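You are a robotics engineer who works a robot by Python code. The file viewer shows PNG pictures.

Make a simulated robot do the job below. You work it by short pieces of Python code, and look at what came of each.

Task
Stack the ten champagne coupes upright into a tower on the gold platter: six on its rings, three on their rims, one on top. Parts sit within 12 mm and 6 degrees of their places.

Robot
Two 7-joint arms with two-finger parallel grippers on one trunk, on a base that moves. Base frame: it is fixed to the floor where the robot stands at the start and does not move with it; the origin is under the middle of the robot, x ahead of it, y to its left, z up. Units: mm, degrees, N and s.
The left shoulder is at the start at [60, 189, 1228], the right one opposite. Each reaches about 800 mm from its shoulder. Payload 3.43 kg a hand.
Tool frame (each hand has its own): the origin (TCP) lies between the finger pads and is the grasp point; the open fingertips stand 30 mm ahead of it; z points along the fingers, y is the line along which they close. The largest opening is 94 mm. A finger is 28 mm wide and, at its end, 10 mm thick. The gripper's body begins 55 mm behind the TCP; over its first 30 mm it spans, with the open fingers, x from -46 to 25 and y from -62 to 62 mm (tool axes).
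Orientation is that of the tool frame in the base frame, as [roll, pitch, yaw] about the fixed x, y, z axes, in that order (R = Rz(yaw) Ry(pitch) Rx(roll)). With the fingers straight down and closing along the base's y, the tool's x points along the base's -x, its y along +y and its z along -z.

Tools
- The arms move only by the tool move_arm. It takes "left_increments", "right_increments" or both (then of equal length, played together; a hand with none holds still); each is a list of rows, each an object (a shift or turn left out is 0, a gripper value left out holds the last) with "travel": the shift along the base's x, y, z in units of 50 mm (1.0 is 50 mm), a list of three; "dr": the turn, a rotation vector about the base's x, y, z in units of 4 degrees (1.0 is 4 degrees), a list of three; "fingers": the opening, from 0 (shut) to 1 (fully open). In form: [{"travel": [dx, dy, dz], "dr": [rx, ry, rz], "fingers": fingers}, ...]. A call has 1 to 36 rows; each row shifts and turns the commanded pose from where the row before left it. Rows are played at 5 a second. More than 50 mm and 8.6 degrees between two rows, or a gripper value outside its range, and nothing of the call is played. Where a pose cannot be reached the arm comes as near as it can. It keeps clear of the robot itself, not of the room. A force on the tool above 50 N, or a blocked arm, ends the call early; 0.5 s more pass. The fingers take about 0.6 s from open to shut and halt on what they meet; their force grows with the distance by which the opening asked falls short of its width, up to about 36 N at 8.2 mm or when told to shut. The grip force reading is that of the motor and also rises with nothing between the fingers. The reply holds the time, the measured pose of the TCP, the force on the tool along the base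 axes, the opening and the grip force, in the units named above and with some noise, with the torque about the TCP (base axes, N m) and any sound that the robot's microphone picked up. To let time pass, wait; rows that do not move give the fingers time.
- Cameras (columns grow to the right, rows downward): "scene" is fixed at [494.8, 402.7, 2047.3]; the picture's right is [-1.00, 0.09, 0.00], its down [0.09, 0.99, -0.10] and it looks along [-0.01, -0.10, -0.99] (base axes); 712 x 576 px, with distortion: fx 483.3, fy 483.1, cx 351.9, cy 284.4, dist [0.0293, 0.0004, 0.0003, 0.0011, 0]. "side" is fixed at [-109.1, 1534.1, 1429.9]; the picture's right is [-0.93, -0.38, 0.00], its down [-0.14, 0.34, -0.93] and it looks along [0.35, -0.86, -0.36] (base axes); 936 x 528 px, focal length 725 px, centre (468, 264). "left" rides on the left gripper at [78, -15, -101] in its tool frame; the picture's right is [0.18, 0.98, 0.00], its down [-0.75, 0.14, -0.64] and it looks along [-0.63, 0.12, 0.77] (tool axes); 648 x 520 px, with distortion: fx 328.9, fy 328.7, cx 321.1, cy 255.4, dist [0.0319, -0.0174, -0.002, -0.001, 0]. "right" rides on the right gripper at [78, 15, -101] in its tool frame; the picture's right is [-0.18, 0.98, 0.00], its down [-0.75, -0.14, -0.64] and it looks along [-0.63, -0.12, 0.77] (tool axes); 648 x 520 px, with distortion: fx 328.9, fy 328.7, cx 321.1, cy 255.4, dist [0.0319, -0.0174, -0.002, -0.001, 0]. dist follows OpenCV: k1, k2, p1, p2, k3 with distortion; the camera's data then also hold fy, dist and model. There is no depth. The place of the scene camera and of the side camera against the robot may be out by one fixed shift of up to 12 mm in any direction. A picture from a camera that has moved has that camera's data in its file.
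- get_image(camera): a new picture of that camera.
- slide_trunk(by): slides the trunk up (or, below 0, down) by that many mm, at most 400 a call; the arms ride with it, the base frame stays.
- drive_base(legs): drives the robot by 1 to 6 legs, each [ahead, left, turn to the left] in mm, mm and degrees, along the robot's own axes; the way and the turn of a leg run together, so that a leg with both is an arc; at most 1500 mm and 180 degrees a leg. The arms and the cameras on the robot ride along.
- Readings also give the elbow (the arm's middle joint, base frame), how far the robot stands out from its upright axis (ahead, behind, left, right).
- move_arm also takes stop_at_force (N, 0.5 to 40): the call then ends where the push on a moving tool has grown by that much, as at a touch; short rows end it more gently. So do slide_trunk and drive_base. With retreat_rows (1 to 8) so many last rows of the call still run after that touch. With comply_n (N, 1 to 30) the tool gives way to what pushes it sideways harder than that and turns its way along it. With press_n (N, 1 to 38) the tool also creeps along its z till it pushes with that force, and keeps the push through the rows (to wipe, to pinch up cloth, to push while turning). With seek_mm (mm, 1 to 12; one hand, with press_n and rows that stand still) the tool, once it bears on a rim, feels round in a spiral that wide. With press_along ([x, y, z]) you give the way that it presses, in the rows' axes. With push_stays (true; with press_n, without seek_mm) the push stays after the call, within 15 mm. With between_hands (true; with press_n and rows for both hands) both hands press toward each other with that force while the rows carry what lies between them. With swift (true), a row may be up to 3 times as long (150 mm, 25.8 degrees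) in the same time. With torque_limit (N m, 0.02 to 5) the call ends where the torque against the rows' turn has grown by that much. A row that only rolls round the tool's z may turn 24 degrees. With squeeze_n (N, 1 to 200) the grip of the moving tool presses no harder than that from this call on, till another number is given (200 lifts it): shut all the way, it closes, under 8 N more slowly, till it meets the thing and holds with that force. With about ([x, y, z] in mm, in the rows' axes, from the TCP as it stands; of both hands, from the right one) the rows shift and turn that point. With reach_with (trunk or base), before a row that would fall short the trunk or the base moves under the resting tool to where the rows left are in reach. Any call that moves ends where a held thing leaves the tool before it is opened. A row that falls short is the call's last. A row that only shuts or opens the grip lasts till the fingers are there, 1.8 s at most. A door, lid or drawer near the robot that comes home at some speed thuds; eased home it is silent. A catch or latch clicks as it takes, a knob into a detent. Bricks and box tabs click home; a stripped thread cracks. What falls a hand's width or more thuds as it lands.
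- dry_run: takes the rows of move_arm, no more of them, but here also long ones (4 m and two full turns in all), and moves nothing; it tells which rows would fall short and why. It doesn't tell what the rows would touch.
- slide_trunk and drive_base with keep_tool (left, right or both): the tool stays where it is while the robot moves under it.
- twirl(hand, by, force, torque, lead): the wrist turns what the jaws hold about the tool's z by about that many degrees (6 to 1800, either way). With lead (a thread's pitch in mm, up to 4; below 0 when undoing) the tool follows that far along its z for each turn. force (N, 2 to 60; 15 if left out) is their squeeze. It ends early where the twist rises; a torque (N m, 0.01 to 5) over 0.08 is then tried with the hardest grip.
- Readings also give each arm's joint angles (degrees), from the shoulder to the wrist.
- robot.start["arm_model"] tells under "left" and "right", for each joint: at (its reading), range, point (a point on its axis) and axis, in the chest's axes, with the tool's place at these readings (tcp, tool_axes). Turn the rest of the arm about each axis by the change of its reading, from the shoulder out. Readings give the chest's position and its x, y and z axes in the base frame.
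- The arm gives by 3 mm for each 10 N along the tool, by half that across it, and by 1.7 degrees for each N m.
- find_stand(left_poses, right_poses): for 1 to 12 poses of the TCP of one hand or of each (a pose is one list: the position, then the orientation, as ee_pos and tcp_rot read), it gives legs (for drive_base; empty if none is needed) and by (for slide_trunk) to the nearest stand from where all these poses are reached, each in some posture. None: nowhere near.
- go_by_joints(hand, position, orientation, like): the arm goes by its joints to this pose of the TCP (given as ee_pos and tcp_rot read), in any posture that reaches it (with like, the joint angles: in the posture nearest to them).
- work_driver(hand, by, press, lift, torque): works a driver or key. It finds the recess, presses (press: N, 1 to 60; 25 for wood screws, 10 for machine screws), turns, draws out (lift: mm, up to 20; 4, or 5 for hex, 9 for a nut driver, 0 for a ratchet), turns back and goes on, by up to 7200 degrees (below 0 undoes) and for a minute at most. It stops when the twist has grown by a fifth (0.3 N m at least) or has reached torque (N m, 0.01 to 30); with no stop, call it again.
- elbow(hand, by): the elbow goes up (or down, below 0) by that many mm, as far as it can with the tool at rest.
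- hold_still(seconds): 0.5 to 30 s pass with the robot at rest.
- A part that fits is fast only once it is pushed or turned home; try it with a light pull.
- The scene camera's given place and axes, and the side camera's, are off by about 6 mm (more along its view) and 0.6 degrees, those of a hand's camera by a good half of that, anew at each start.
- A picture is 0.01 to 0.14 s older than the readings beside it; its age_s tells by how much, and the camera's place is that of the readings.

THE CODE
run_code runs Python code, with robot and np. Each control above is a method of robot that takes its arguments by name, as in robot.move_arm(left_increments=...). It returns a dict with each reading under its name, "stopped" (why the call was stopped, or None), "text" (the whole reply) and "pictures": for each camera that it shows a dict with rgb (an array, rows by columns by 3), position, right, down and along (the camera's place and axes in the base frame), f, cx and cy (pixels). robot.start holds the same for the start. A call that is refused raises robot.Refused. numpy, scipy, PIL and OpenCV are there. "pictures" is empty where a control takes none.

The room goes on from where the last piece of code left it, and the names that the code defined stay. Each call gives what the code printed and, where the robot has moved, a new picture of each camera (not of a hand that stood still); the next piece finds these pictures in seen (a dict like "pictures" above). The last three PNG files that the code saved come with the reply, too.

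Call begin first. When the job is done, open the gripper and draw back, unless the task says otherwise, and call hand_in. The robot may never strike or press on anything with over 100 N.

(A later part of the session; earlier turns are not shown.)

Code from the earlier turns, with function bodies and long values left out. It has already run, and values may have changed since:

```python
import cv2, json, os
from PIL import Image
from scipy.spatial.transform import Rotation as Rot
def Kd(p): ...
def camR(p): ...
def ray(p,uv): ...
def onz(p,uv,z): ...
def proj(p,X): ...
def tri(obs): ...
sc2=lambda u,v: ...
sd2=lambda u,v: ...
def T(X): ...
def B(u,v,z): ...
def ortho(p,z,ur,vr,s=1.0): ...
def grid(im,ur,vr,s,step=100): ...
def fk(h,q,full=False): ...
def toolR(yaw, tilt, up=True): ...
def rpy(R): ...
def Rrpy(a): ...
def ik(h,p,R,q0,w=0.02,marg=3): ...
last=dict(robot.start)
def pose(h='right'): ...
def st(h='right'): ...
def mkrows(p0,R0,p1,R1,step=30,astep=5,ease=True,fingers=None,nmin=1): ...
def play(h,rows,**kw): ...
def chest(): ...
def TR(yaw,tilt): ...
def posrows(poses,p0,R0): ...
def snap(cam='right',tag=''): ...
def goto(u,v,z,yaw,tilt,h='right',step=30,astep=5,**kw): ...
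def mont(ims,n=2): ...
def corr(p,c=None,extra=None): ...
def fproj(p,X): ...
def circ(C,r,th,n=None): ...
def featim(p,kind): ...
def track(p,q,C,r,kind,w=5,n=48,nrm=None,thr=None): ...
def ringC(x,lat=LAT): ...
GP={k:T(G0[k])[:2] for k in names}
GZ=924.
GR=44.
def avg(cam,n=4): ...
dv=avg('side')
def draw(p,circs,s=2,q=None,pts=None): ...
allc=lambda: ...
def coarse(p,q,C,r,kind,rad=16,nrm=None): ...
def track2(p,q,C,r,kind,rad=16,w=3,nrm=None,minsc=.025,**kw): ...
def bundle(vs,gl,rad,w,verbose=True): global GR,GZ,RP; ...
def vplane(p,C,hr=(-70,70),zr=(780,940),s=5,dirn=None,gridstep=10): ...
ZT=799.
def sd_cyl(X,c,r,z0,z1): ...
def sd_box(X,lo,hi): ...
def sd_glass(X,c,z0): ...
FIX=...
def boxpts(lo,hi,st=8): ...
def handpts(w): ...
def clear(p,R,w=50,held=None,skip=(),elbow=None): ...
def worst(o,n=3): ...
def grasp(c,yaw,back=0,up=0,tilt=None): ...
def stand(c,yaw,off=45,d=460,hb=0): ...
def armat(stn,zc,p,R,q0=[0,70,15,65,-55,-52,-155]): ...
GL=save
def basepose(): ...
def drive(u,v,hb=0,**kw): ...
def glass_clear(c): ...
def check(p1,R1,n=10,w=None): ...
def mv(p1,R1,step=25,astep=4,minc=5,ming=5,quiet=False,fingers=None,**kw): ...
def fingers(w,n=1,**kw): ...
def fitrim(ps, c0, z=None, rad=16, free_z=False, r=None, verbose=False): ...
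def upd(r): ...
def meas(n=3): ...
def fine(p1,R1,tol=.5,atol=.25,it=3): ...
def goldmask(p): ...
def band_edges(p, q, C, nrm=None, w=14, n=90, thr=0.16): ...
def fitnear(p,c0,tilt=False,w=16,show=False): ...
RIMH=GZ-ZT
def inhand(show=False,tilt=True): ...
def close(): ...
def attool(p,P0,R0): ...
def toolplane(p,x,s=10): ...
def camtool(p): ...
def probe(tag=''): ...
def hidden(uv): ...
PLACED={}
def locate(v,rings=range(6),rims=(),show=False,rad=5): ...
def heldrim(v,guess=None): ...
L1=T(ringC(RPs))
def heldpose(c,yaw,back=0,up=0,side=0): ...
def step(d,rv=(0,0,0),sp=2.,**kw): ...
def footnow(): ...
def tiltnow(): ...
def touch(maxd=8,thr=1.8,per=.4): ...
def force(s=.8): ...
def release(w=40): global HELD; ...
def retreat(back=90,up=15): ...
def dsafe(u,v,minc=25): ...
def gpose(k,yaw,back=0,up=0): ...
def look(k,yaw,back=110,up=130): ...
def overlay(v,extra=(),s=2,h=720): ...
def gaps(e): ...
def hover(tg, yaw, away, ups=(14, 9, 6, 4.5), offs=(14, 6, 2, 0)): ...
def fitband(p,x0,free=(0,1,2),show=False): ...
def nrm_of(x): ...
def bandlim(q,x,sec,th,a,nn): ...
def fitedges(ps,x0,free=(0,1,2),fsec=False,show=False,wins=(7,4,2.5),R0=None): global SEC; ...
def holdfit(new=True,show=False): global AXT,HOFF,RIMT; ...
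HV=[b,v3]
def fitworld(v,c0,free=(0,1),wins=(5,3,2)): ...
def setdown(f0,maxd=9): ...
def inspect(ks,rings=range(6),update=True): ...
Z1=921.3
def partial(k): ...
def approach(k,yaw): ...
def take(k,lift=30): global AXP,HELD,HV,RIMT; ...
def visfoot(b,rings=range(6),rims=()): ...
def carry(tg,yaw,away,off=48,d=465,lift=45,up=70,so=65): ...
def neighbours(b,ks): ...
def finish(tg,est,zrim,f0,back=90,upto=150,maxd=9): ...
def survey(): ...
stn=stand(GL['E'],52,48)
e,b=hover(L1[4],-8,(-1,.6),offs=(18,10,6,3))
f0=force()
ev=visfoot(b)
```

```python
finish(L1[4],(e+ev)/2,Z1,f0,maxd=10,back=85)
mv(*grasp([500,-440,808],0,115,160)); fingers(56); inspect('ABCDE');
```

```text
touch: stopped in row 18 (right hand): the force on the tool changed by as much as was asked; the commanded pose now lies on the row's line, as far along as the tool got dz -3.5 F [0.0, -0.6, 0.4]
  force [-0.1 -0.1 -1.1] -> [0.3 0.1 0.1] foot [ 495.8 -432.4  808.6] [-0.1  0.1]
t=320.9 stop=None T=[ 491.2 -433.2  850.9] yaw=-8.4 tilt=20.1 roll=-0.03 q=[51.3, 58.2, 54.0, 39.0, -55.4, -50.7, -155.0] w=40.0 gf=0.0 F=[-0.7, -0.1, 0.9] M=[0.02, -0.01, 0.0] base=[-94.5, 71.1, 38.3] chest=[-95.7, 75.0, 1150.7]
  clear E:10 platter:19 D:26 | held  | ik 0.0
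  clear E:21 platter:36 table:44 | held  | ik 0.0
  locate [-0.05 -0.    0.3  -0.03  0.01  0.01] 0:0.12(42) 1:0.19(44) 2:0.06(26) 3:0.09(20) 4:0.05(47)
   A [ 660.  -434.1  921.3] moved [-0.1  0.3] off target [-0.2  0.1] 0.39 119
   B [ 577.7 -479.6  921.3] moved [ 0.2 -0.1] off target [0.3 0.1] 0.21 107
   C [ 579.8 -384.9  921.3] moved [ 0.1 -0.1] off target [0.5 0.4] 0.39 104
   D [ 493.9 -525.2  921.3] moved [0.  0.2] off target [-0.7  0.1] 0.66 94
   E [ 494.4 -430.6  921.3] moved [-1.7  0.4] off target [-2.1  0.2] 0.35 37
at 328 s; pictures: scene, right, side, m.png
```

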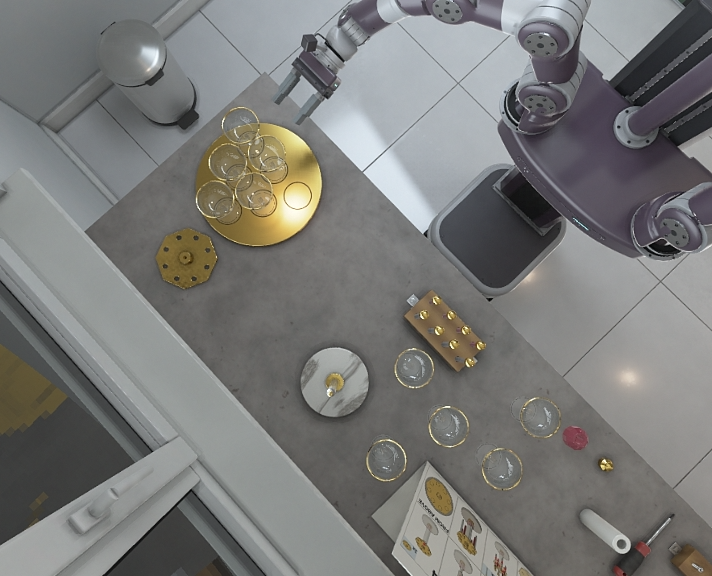

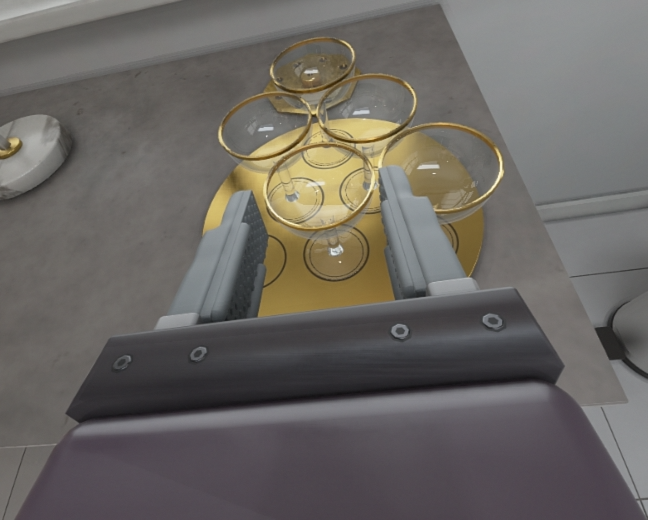

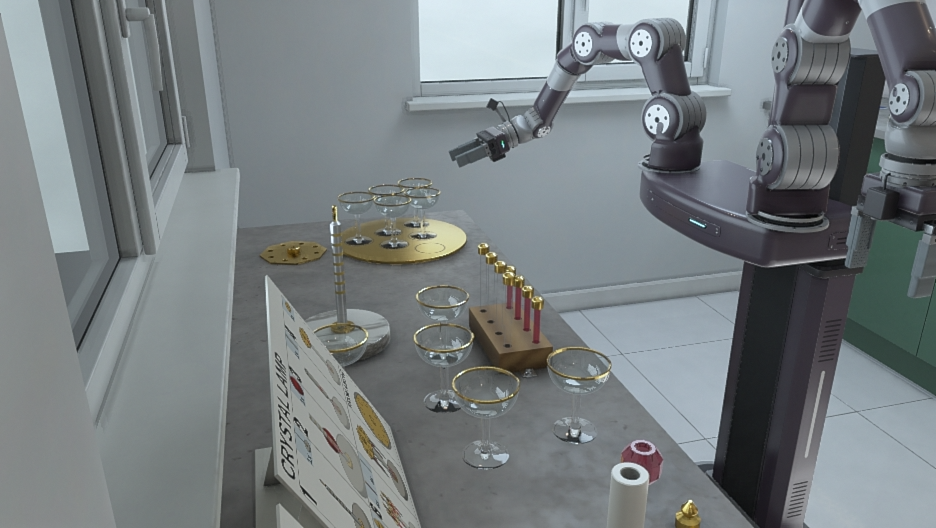

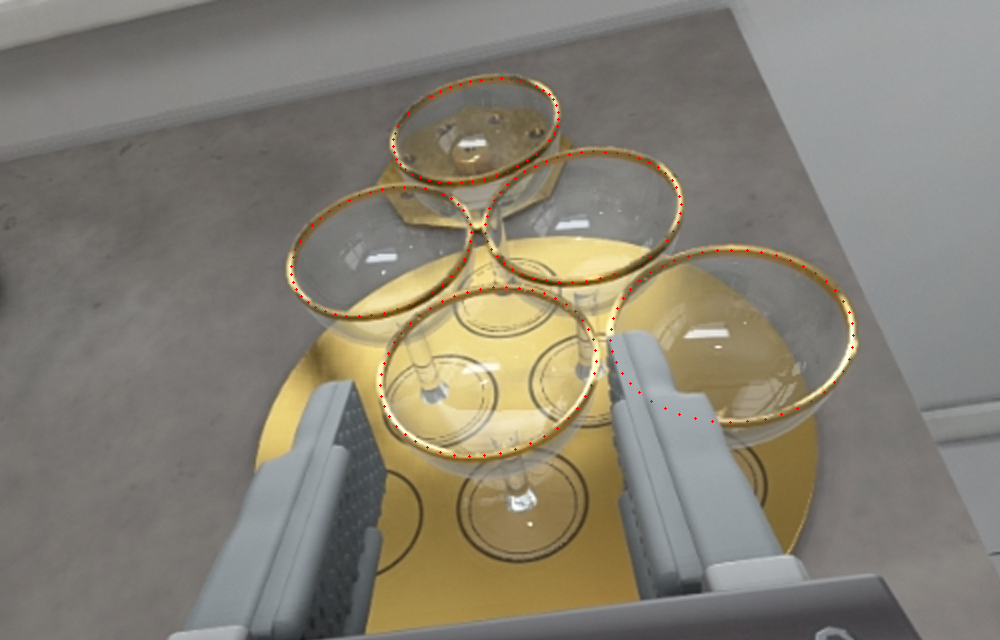

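```python
PLACED['E'][:2]=(495.3,-430.9); GL['E']=PLACED['E']-[0,0,RIMH]
stn=stand(GL['F'],92,66); print(stn)
mv(B(430,-170,1040),TR(35,20)); dsafe(stn[0],40)
mv(*gpose('F',92,190,170)); dsafe(*stn[:2]); survey()
mv(*gpose('F',92,190,150)); va=snap()
def wire(v,s=2):
    q=corr(v,extra=v.get('ex')); im=draw(v,[(B(760,74,830),86),(B(760,74,ZT),86),(B(*GP['F'],GZ),GR)],s,q=q)
    def line(a,b,col):
        X=np.array([B(*p) for p in np.linspace(a,b,40)]); ok=(X-q['position'])@q['along']>30
        for c in (fproj(q,X[ok])+.5)*s-.5:
            if abs(c).max()<3000: cv2.circle(im,(int(round(c[0])),int(round(c[1]))),1,col,-1)
    for z in (ZT,845):
        P_=[(425,78,z),(525,78,z),(525,270,z),(425,270,z),(425,78,z)]
        for a,b in zip(P_,P_[1:]): line(a,b,(0,255,0))
    line((500,88,972),(500,258,972),(0,0,255))
    return im
Image.fromarray(wire(va)[:760]).save('m.png')
Image.fromarray(wire(avg('side',2),3)[750:1250,850:1850]).save('m2.png')
```

```text
[129.4 -31.4   0. ]
  clear E:77 D:84 C:128 | held  | ik 0.0
  drive clear C:96 E:116 A:129 | held 
base [131.2  40.3   0.4]
  clear C:96 pegs:98 E:117 | held  | ik 0.0
  drive clear pegs:99 lamp:118 C:119 | held 
base [129.  -30.3   0.4]
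  survey F:0.2,-0.2(29) G:0.2,0.0(31) H:-0.0,-0.3(39) I:-0.1,0.3(34) J:-0.2,-0.0(24)
  clear pegs:92 lamp:118 C:119 | held  | ik 0.0
at 341 s; pictures: scene, right, left, side, m.png, m2.png
```

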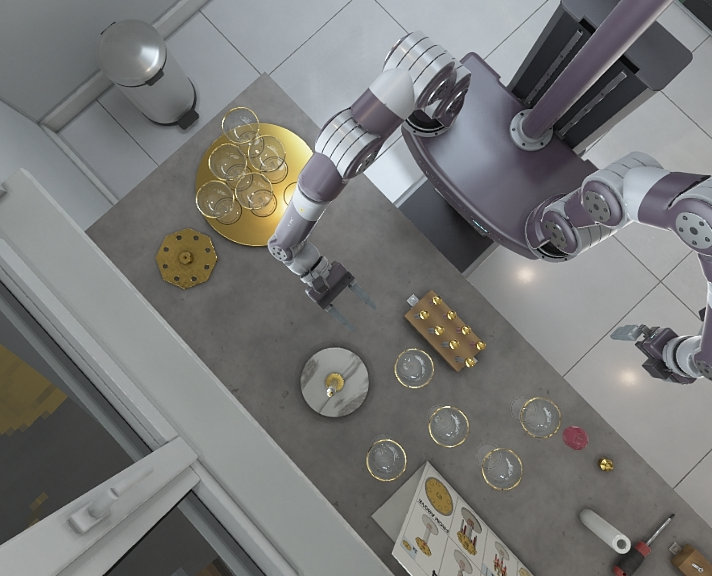

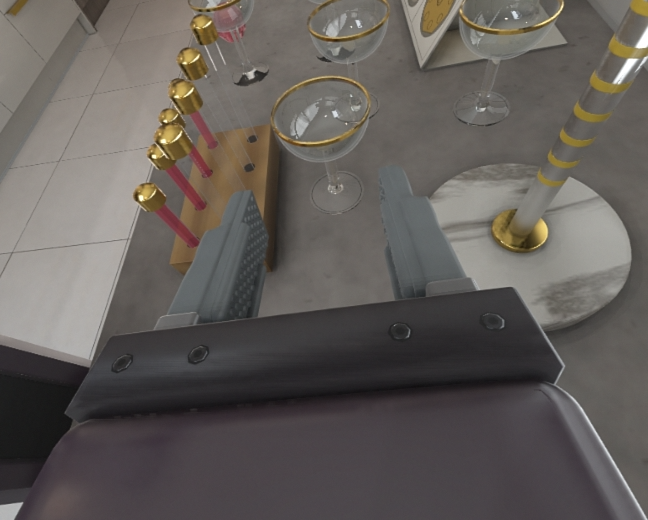

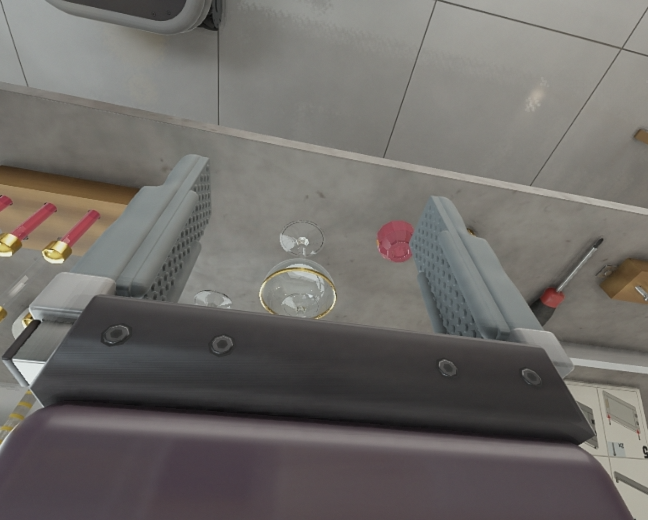

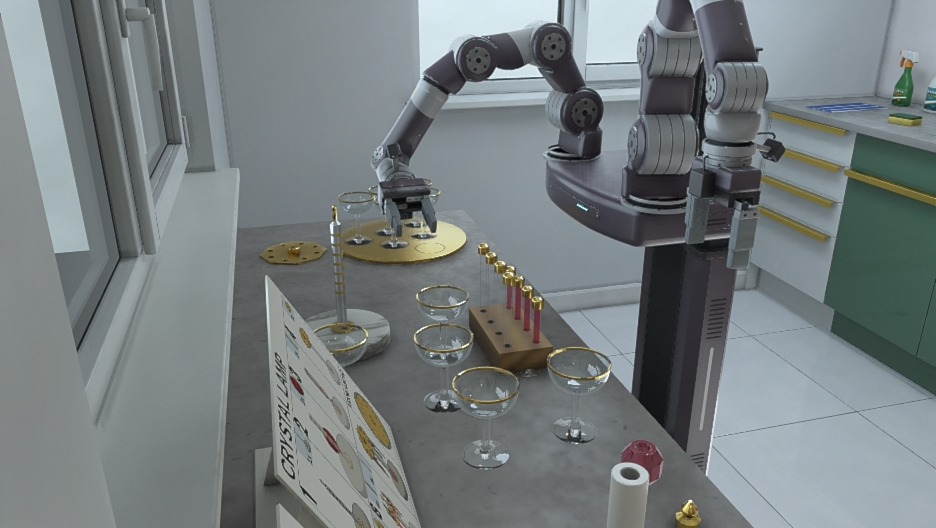

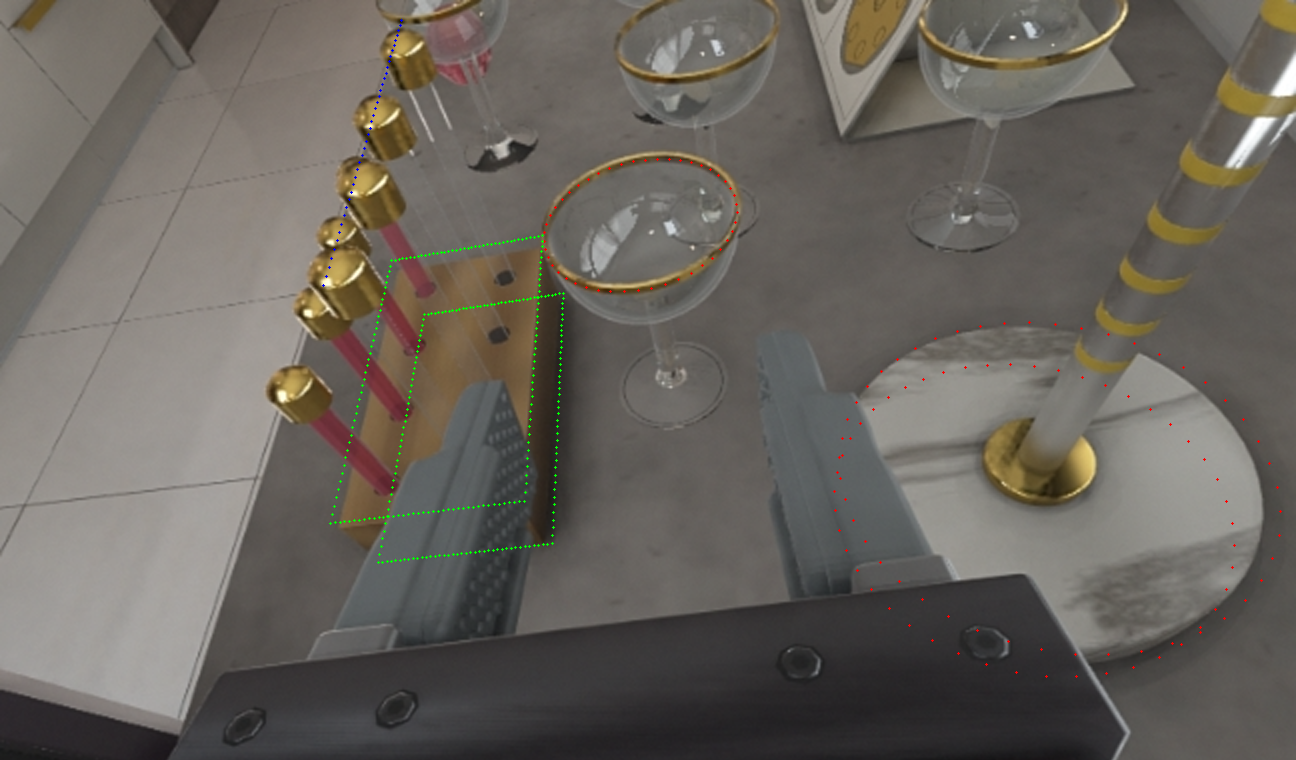

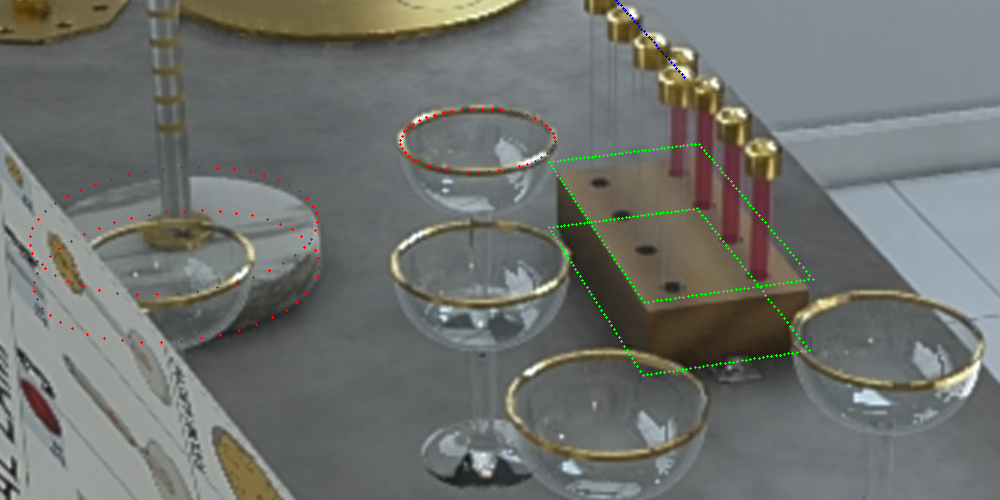

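```python
FIX['pegs']=lambda X:np.minimum(sd_box(X,[490,88,ZT],[517,258,972]),sd_box(X,[437,88,ZT],[463,258,924]))
look('F',92); approach('F',92); take('F')
```

```text
clear pegs:43 F:60 lamp:96 | held  | ik 0.0
  look F [596.3 177.4 911.8] 0.1890498571774939 44 shift [1.2 0.8]
  clear F:23 pegs:36 rack:49 | held  | ik 0.0
  clear lamp:18 F:21 rack:25 | held  | ik 0.0
  standoff (array([0.3, 0.2]), 0.43, 65)
  clear lamp:11 rack:13 F:17 | held  | ik 0.0
  centre [-3.93, 23.31, -0.19] 0.35 91
  centre [0.59, 0.39, -0.91] 0.32 96
  centre [-0.17, 0.44, 1.03] 0.34 89
t=354.1 stop=None T=[594.4 172.8 843. ] yaw=91.9 tilt=20.2 roll=-0.07 q=[-25.4, 66.9, 45.6, 34.4, -81.3, -60.4, -144.9] w=16.2 gf=12.6 F=[0.0, -0.3, 1.1] M=[0.02, -0.01, -0.01] base=[119.1, 56.2, 38.7] chest=[119.2, 56.5, 1152.2]
  load [ 0.  -0.  -1.4]
  in hand [ 4.22  1.75 69.73 -0.2   0.07] 0.45 127 | [ 4.13  1.75 69.81 -0.01  0.15] 0.36 w 16.2
at 357 s; pictures: scene, right, side
```

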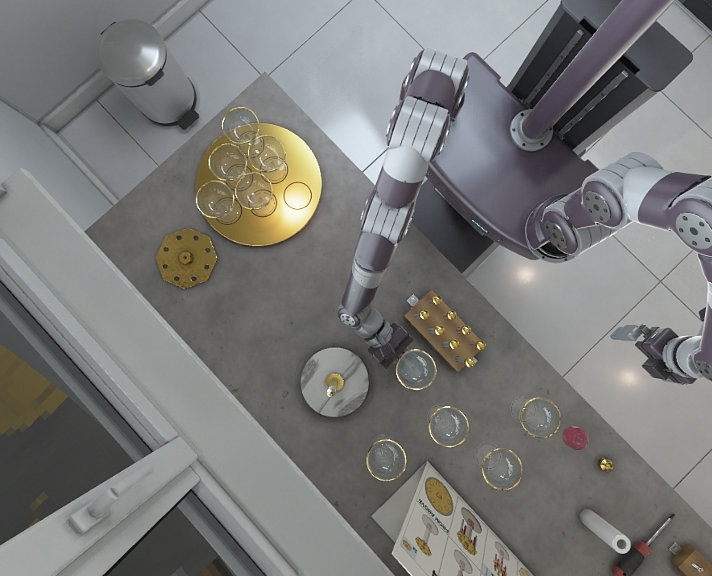

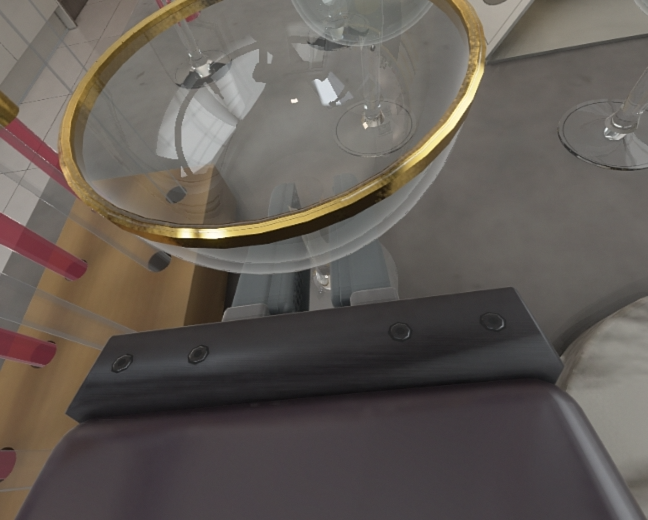

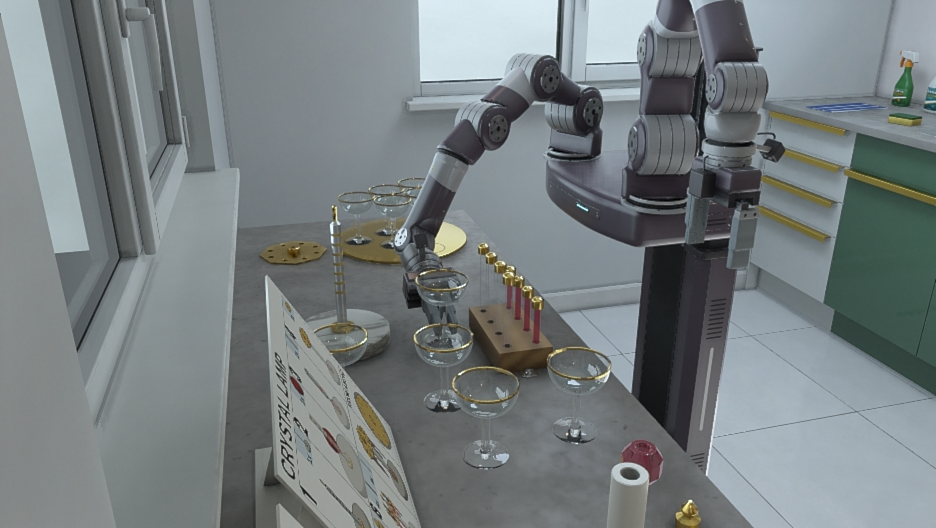

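```python
mv(*heldpose([612,30,ZT],88,0,85),step=12); HV.append(snap())
mv(*heldpose([610,-60,ZT],55,0,110),step=15); HV.append(snap())
stn=stand(L1[3],-8,46,465); print(stn)
dsafe(stn[0],-30)
mv(*heldpose([470,-190,ZT],30,0,110)); dsafe(stn[0],110)
mv(*heldpose([440,-250,ZT],8,0,110)); dsafe(*stn[:2])
mv(*heldpose(L1[3]+[-55,55,0],-8,0,70)); holdfit()
e,b=hover(L1[3],-8,(-1,1.4),offs=(18,10,6,3)); f0=force(); print(f0); ev=visfoot(b); print('vision foot',ev,L1[3]); neighbours(b,'CE'); overlay(b)
```

```text
clear rack:10 pegs:17 lamp:28 | held pegs:31 table:31 rack:36 | ik 0.0
  clear lamp:83 pegs:84 rack:95 | held lamp:63 pegs:70 rack:77 | ik 0.0
[-28.4 257.2   0. ]
  drive clear pegs:113 C:119 table:131 | held table:111 pegs:111 lamp:115
base [-28.5 -31.6   0.3]
  clear E:113 pegs:120 platter:122 | held table:110 platter:117 pegs:118 | ik 0.0
  drive clear pegs:107 E:113 platter:121 | held pegs:102 table:109 rack:114
base [-27.6 112.3   0.4]
  clear pegs:102 E:112 C:118 | held pegs:98 platter:102 table:110 | ik 0.0
  drive clear E:110 C:116 platter:122 | held platter:102 E:110 table:110
base [-28.4 255.9   0.7]
  clear E:81 platter:90 C:90 | held platter:71 table:80 E:88 | ik 0.0
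  in hand [ 4.25  1.76 69.68 -0.2   0.07] 0.49 99 | [ 4.07  1.71 69.86  0.14  0.14] 0.31 w 16.0
  clear platter:41 E:49 table:50 | held platter:23 table:32 E:33 | ik 0.0
   [ 483.1 -311.5  831.5] [-0.   0.1]
   [ 486.8 -321.2  822.1] [ 487.4 -321.4  822.3] [-0.   0.1] C:21.1 E:18.8
   [ 491.8 -327.3  817.6] [ 492.4 -327.9  817.5] [0.2 0.1] C:13.3 E:12.1
   [ 493.5 -331.3  815.6] [ 494.5 -331.4  814.9] [0.1 0.1] C:9.7 E:8.5
   [ 496.1 -332.6  814.5] [ 496.5 -333.4  813.5] [0.1 0.1] C:6.9 E:6.5
[ 0.2  0.2 -1.2]
  locate [ 0.95  0.06  0.76 -0.02  0.   -0.03] 0:0.26(28) 1:0.38(35) 2:0.22(26) 4:0.07(34)
vision foot [ 496.  -332.9  813.7] [ 498.4 -336.3  808.5]
   nb C None None 0
   nb E None None 0
at 384 s; pictures: scene, right, left, side, m.png
```

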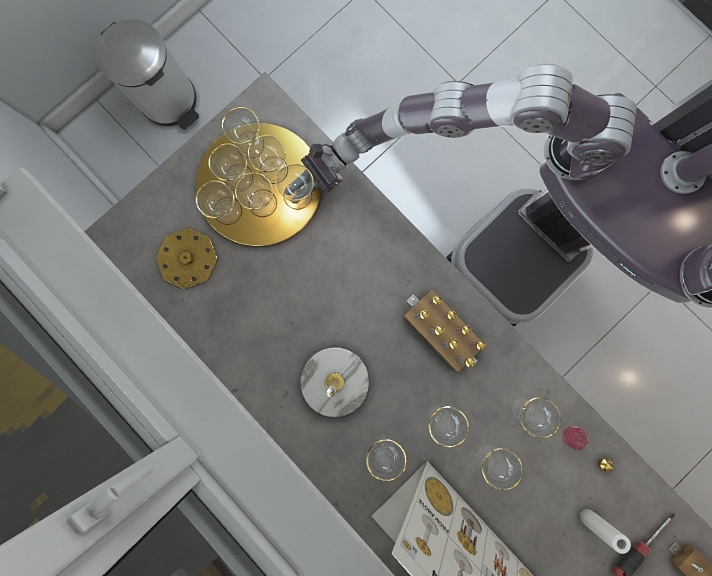

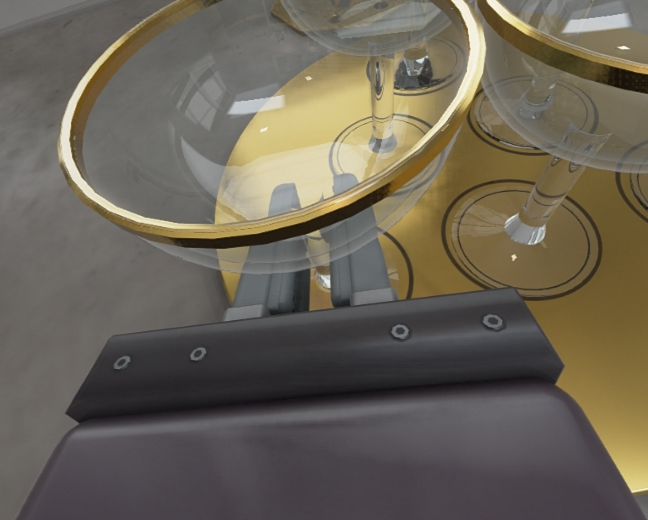

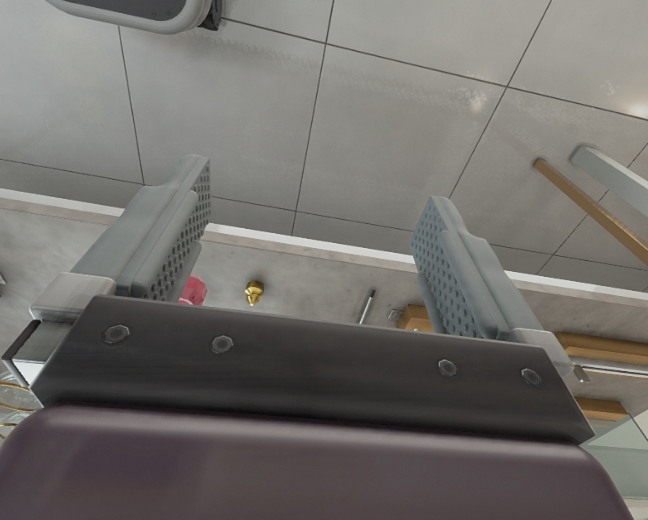

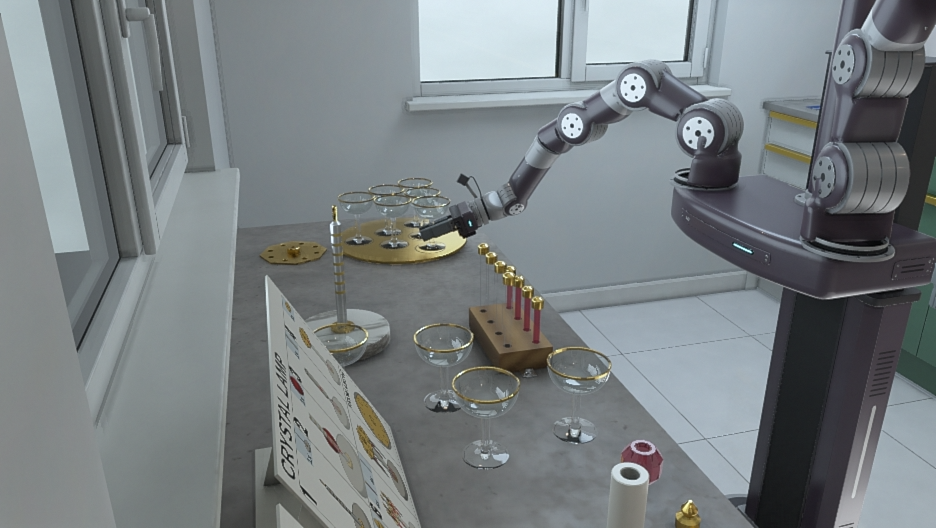

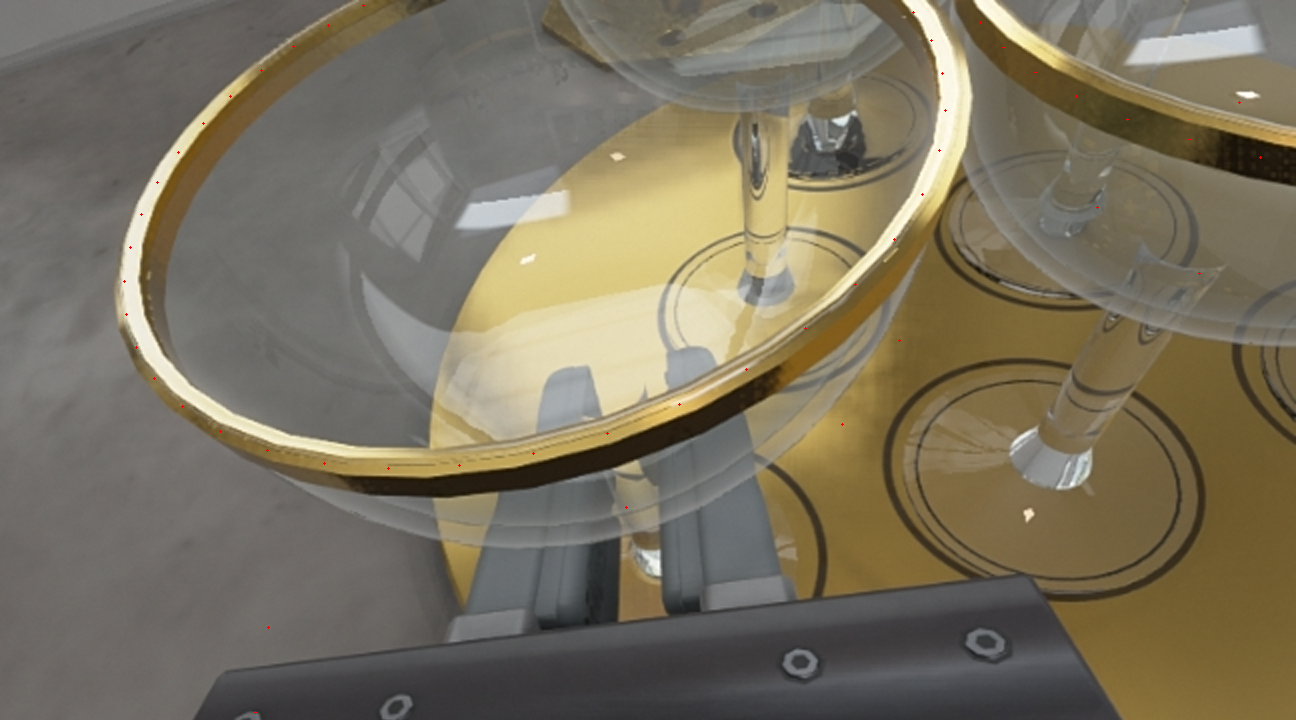

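```python
finish(L1[3],(e+ev)/2,Z1,f0,maxd=10,back=85)
mv(*grasp([500,-380,808],-5,115,160)); fingers(56); inspect('ABCDEF');
```

```text
touch: stopped in row 21 (right hand): the force on the tool changed by as much as was asked; the commanded pose now lies on the row's line, as far along as the tool got dz -4.1 F [0.2, 0.1, 1.4]
  force [ 0.2  0.2 -1.2] -> [-0.2 -0.3  0.5] foot [ 497.5 -336.4  809.3] [0.1 0.1]
t=392.7 stop=None T=[ 493.8 -338.1  852.7] yaw=-8.3 tilt=20.1 roll=0.00 q=[55.0, 65.7, 46.5, 32.8, -63.5, -49.2, -146.9] w=40.2 gf=0.1 F=[0.4, 0.1, 0.0] M=[0.0, 0.03, -0.01] base=[-179.5, 180.8, 38.8] chest=[-179.1, 181.5, 1150.9]
  clear F:8 platter:20 E:25 | held  | ik 0.0
  clear F:18 platter:37 E:41 | held  | ik 0.0
  locate [ 0.88  0.33  0.6  -0.02  0.06  0.04] 0:0.12(39) 1:0.06(42) 2:0.18(25) 3:0.10(48) 4:0.07(21) 5:0.08(46)
   A [ 659.9 -434.1  921.3] moved [-0.1  0.1] off target [-0.3  0. ] 0.38 122
   B [ 577.8 -479.9  921.3] moved [ 0.2 -0.3] off target [ 0.4 -0.2] 0.42 141
   C [ 579.2 -385.1  921.3] moved [-0.5 -0.3] off target [-0.1  0.1] 0.42 88
   D [ 494.  -525.1  921.3] moved [0.1 0.2] off target [-0.6  0.2] 0.39 139
   E [ 494.5 -431.7  921.3] moved [-0.8 -0.8] off target [-2.  -0.9] 0.53 35
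   F [ 497.6 -336.8  921.3] moved [-0.5 -0.4] off target [-0.9 -0.5] 0.42 70
at 400 s; pictures: scene, right, side, m.png
```

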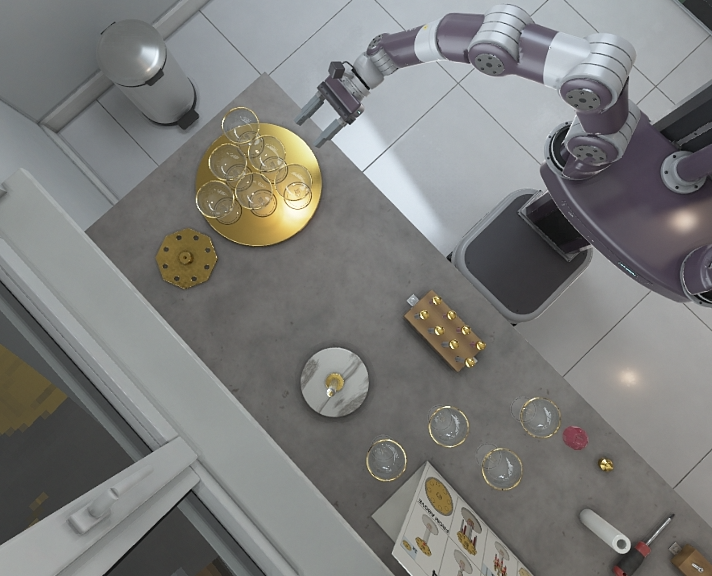

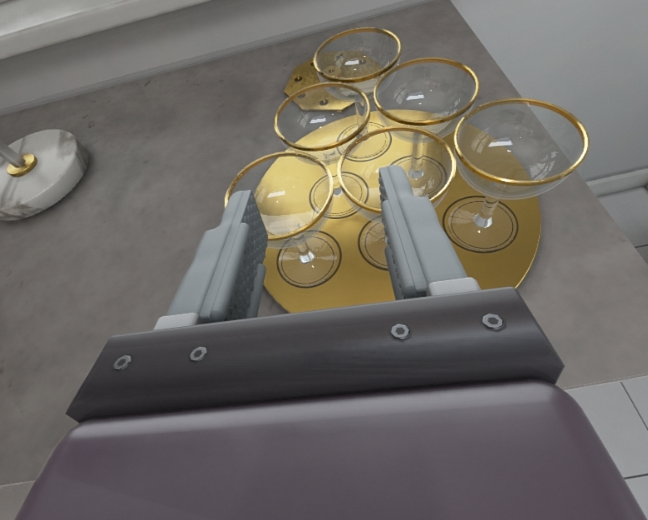

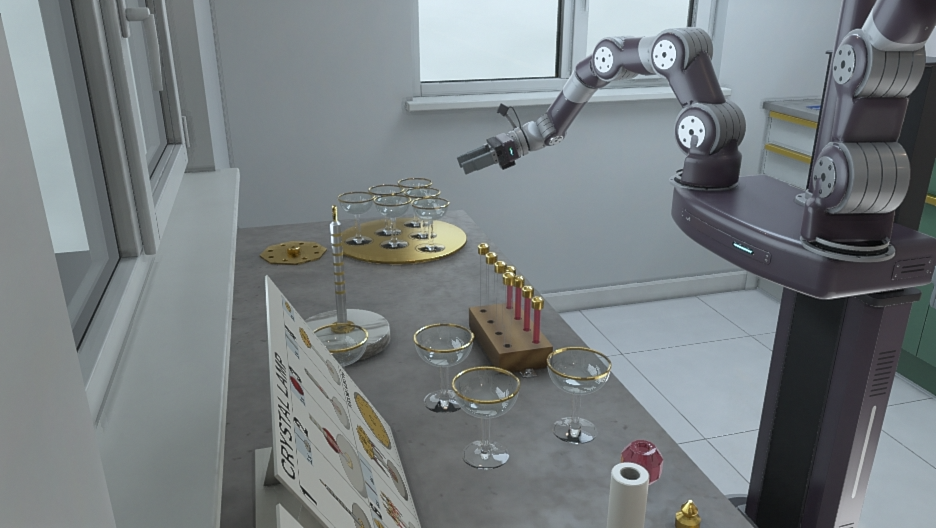

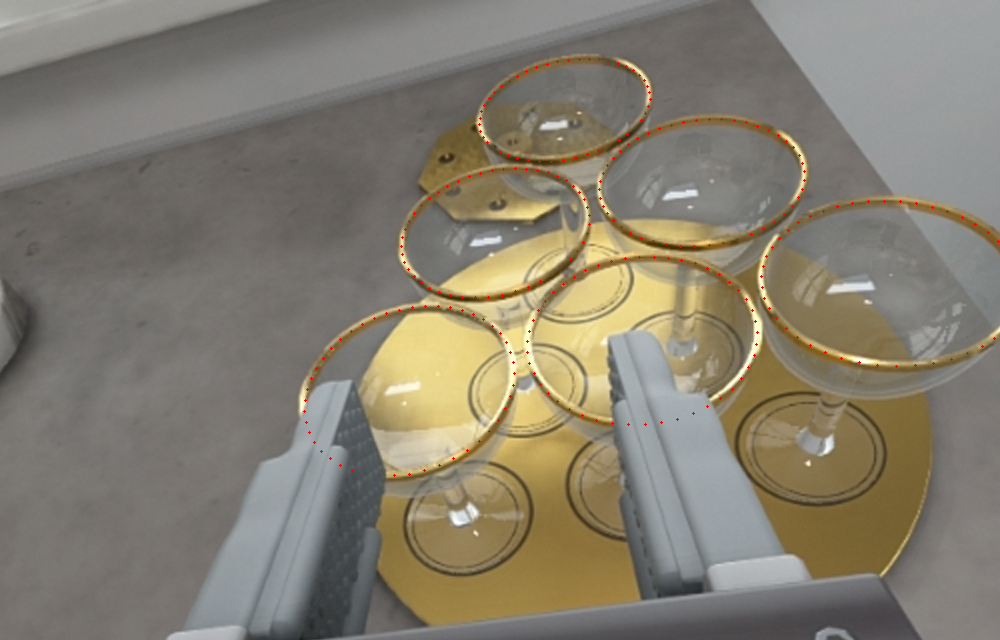

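```python
PLACED['E'][:2]=(495.0,-431.1); GL['E']=PLACED['E']-[0,0,RIMH]
q=corr(dv); print('counter foot',T(onz(q,[(830,333),(936,385),(748,290)],0)))
p,R=pose('left'); R1=Rot.from_euler('z',90,degrees=True).as_matrix()@R
play('left',mkrows(p,R,p,R1,20,7)); print(last['stands out'],last['left_joint angles'])
vl=snap('left'); print(T(onz(vl,[(20,20),(320,20),(630,20),(320,300),(30,260),(630,330)],0)))
```

```text
counter foot [[-1385.3  -961.2     0. ]
 [-1459.4  -498.6     0. ]
 [-1331.8 -1451.8     0. ]]
[440.0, 261.0, 517.0, 674.0] [76.2, -4.0, 21.7, 116.4, 0.1, 45.9, 13.5]
[[  949.8   912.6     0. ]
 [   95.2   743.3     0. ]
 [ -790.4   570.5     0. ]
 [ -131.2  1919.7     0. ]
 [ 1251.2  1909.6     0. ]
 [-1912.8  1825.8     0. ]]
at 404 s; pictures: scene, left, side
```

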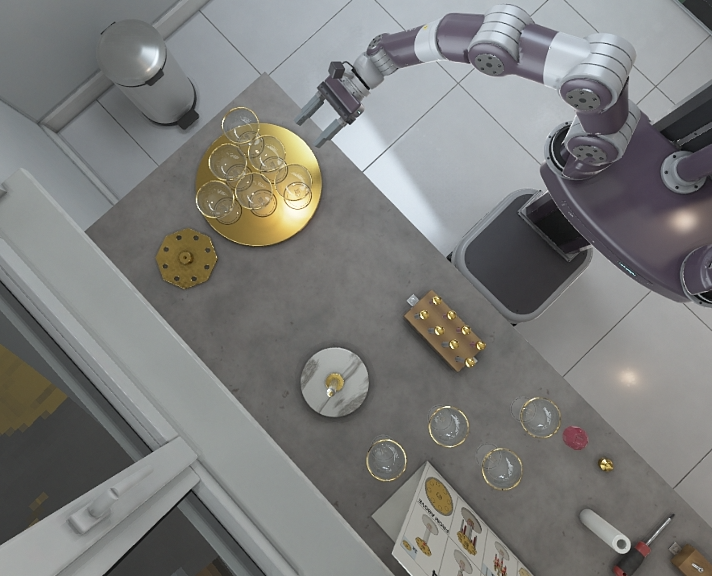

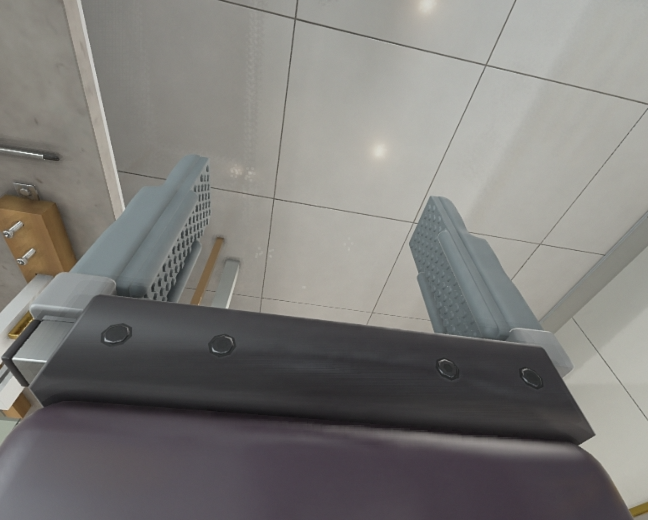

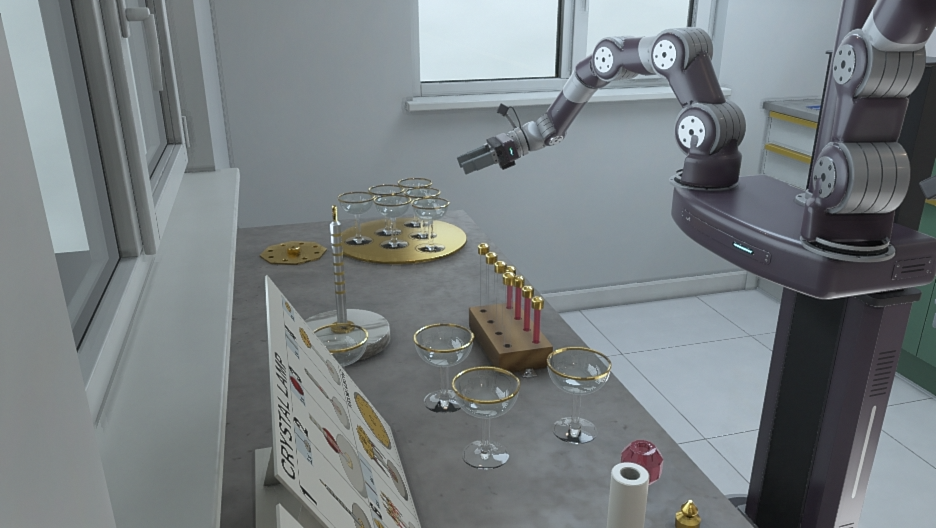

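```python
stn=stand(GL['J'],28,45); print(stn)
dsafe(stn[0],basepose()[1]); dsafe(*stn[:2]); survey()
mv(*gpose('J',20,190,170))
look('J',28); approach('J',28); take('J')
```

```text
[-206.7  684.9    0. ]
  drive clear F:78 E:81 D:119 | held 
base [-209.7  254.3    0.4]
  drive clear table:216 pegs:216 F:234 | held 
base [-205.   683.8    0.4]
  survey G:0.1,-0.0(31) H:-0.1,-0.3(40) I:-0.0,0.3(35) J:-0.1,-0.1(21)
  clear J:148 pegs:154 rack:190 | held  | ik 0.0
  clear J:61 pegs:114 red:137 | held  | ik 0.0
  look J [467.  454.7 911.8] 0.41641338336798717 46 shift [1.4 2.1]
Traceback (most recent call last):
  File "code53", line 5, in <module>
    look('J',28); approach('J',28); take('J')
    ~~~~^^^^^^^^
  File "code31", line 27, in look
    assert c is not None and n>=22 and e<.4 and np.linalg.norm(c[:2]-GP[k])<4
           ^^^^^^^^^^^^^^^^^^^^^^^^^^^^^^^^^^^^^^^^^^^^^^^^^^^^^^^^^^^^^^^^^^
AssertionError
at 414 s; pictures: scene, right, left, side
```

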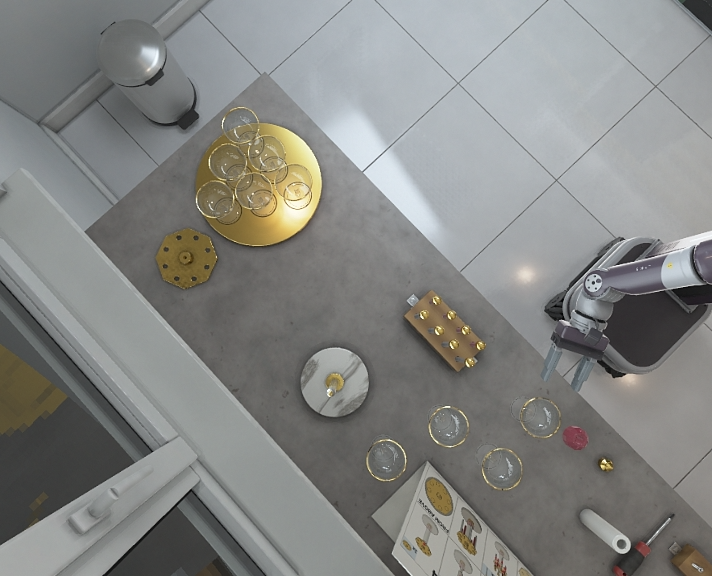

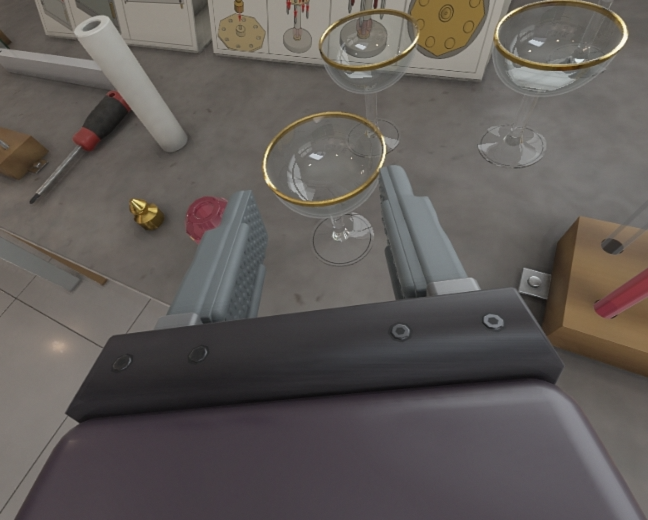

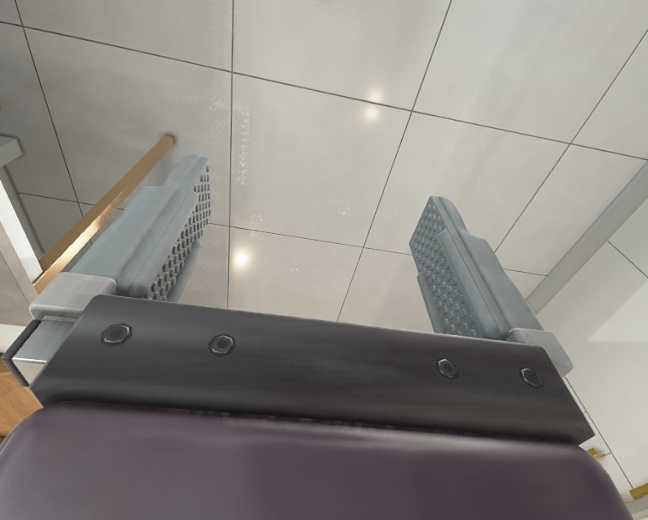

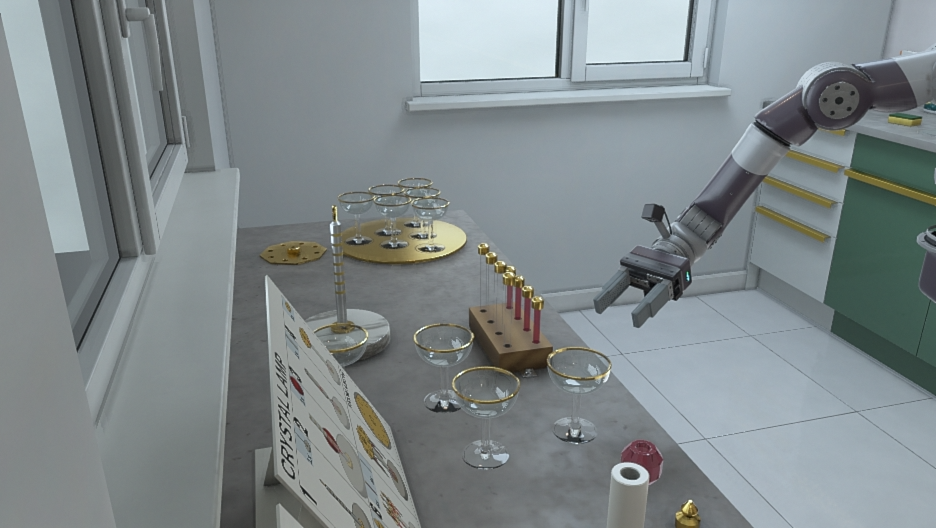

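```python
def look(k,yaw,back=110,up=130,move=True):
    if move: mv(*gpose(k,yaw,back,up))
    v=snap(); c,e,n=fitrim([v],GP[k],rad=8,free_z=True)
    print('  look',k,c,round(e,2),n,'shift',c-np.r_[GP[k],GZ])
    assert n>=22 and e<.4 and np.linalg.norm(c-np.r_[GP[k],GZ])<4.5
    GP[k]=(GP[k]+c[:2])/2; GL[k]=np.r_[GP[k],ZT]
look('J',28,move=False); approach('J',28); take('J')
```

```text
look J [465.9 453.9 913.2] 0.15 45 shift [0.3 1.3 1.4]
  clear J:23 table:79 red:92 | held  | ik 0.0
  clear J:21 table:29 red:71 | held  | ik 0.0
  standoff (array([1.3, 0.8]), 0.33, 55)
  clear J:17 table:21 red:49 | held  | ik 0.0
  centre [22.68, 12.17, -1.84] 0.48 86
  centre [-1.0, 1.47, -0.03] 0.3 100
  centre [0.21, -0.24, 0.11] 0.47 107
t=426.5 stop=None T=[462.  451.  843.9] yaw=27.9 tilt=20.5 roll=-0.14 q=[17.8, 65.8, 48.1, 32.0, -62.3, -48.8, -147.8] w=16.2 gf=14.0 F=[-1.2, -0.4, 0.1] M=[0.0, -0.03, 0.0] base=[-585.1, 407.6, 38.7] chest=[-585.6, 412.4, 1151.0]
  load [ 0.2 -0.4 -1.1]
  in hand [ 3.94  1.89 68.56 -0.5   0.14] 0.36 135 | [ 3.86  1.91 68.63 -0.47  0.25] 0.32 w 16.2
at 429 s; pictures: scene, right, side
```

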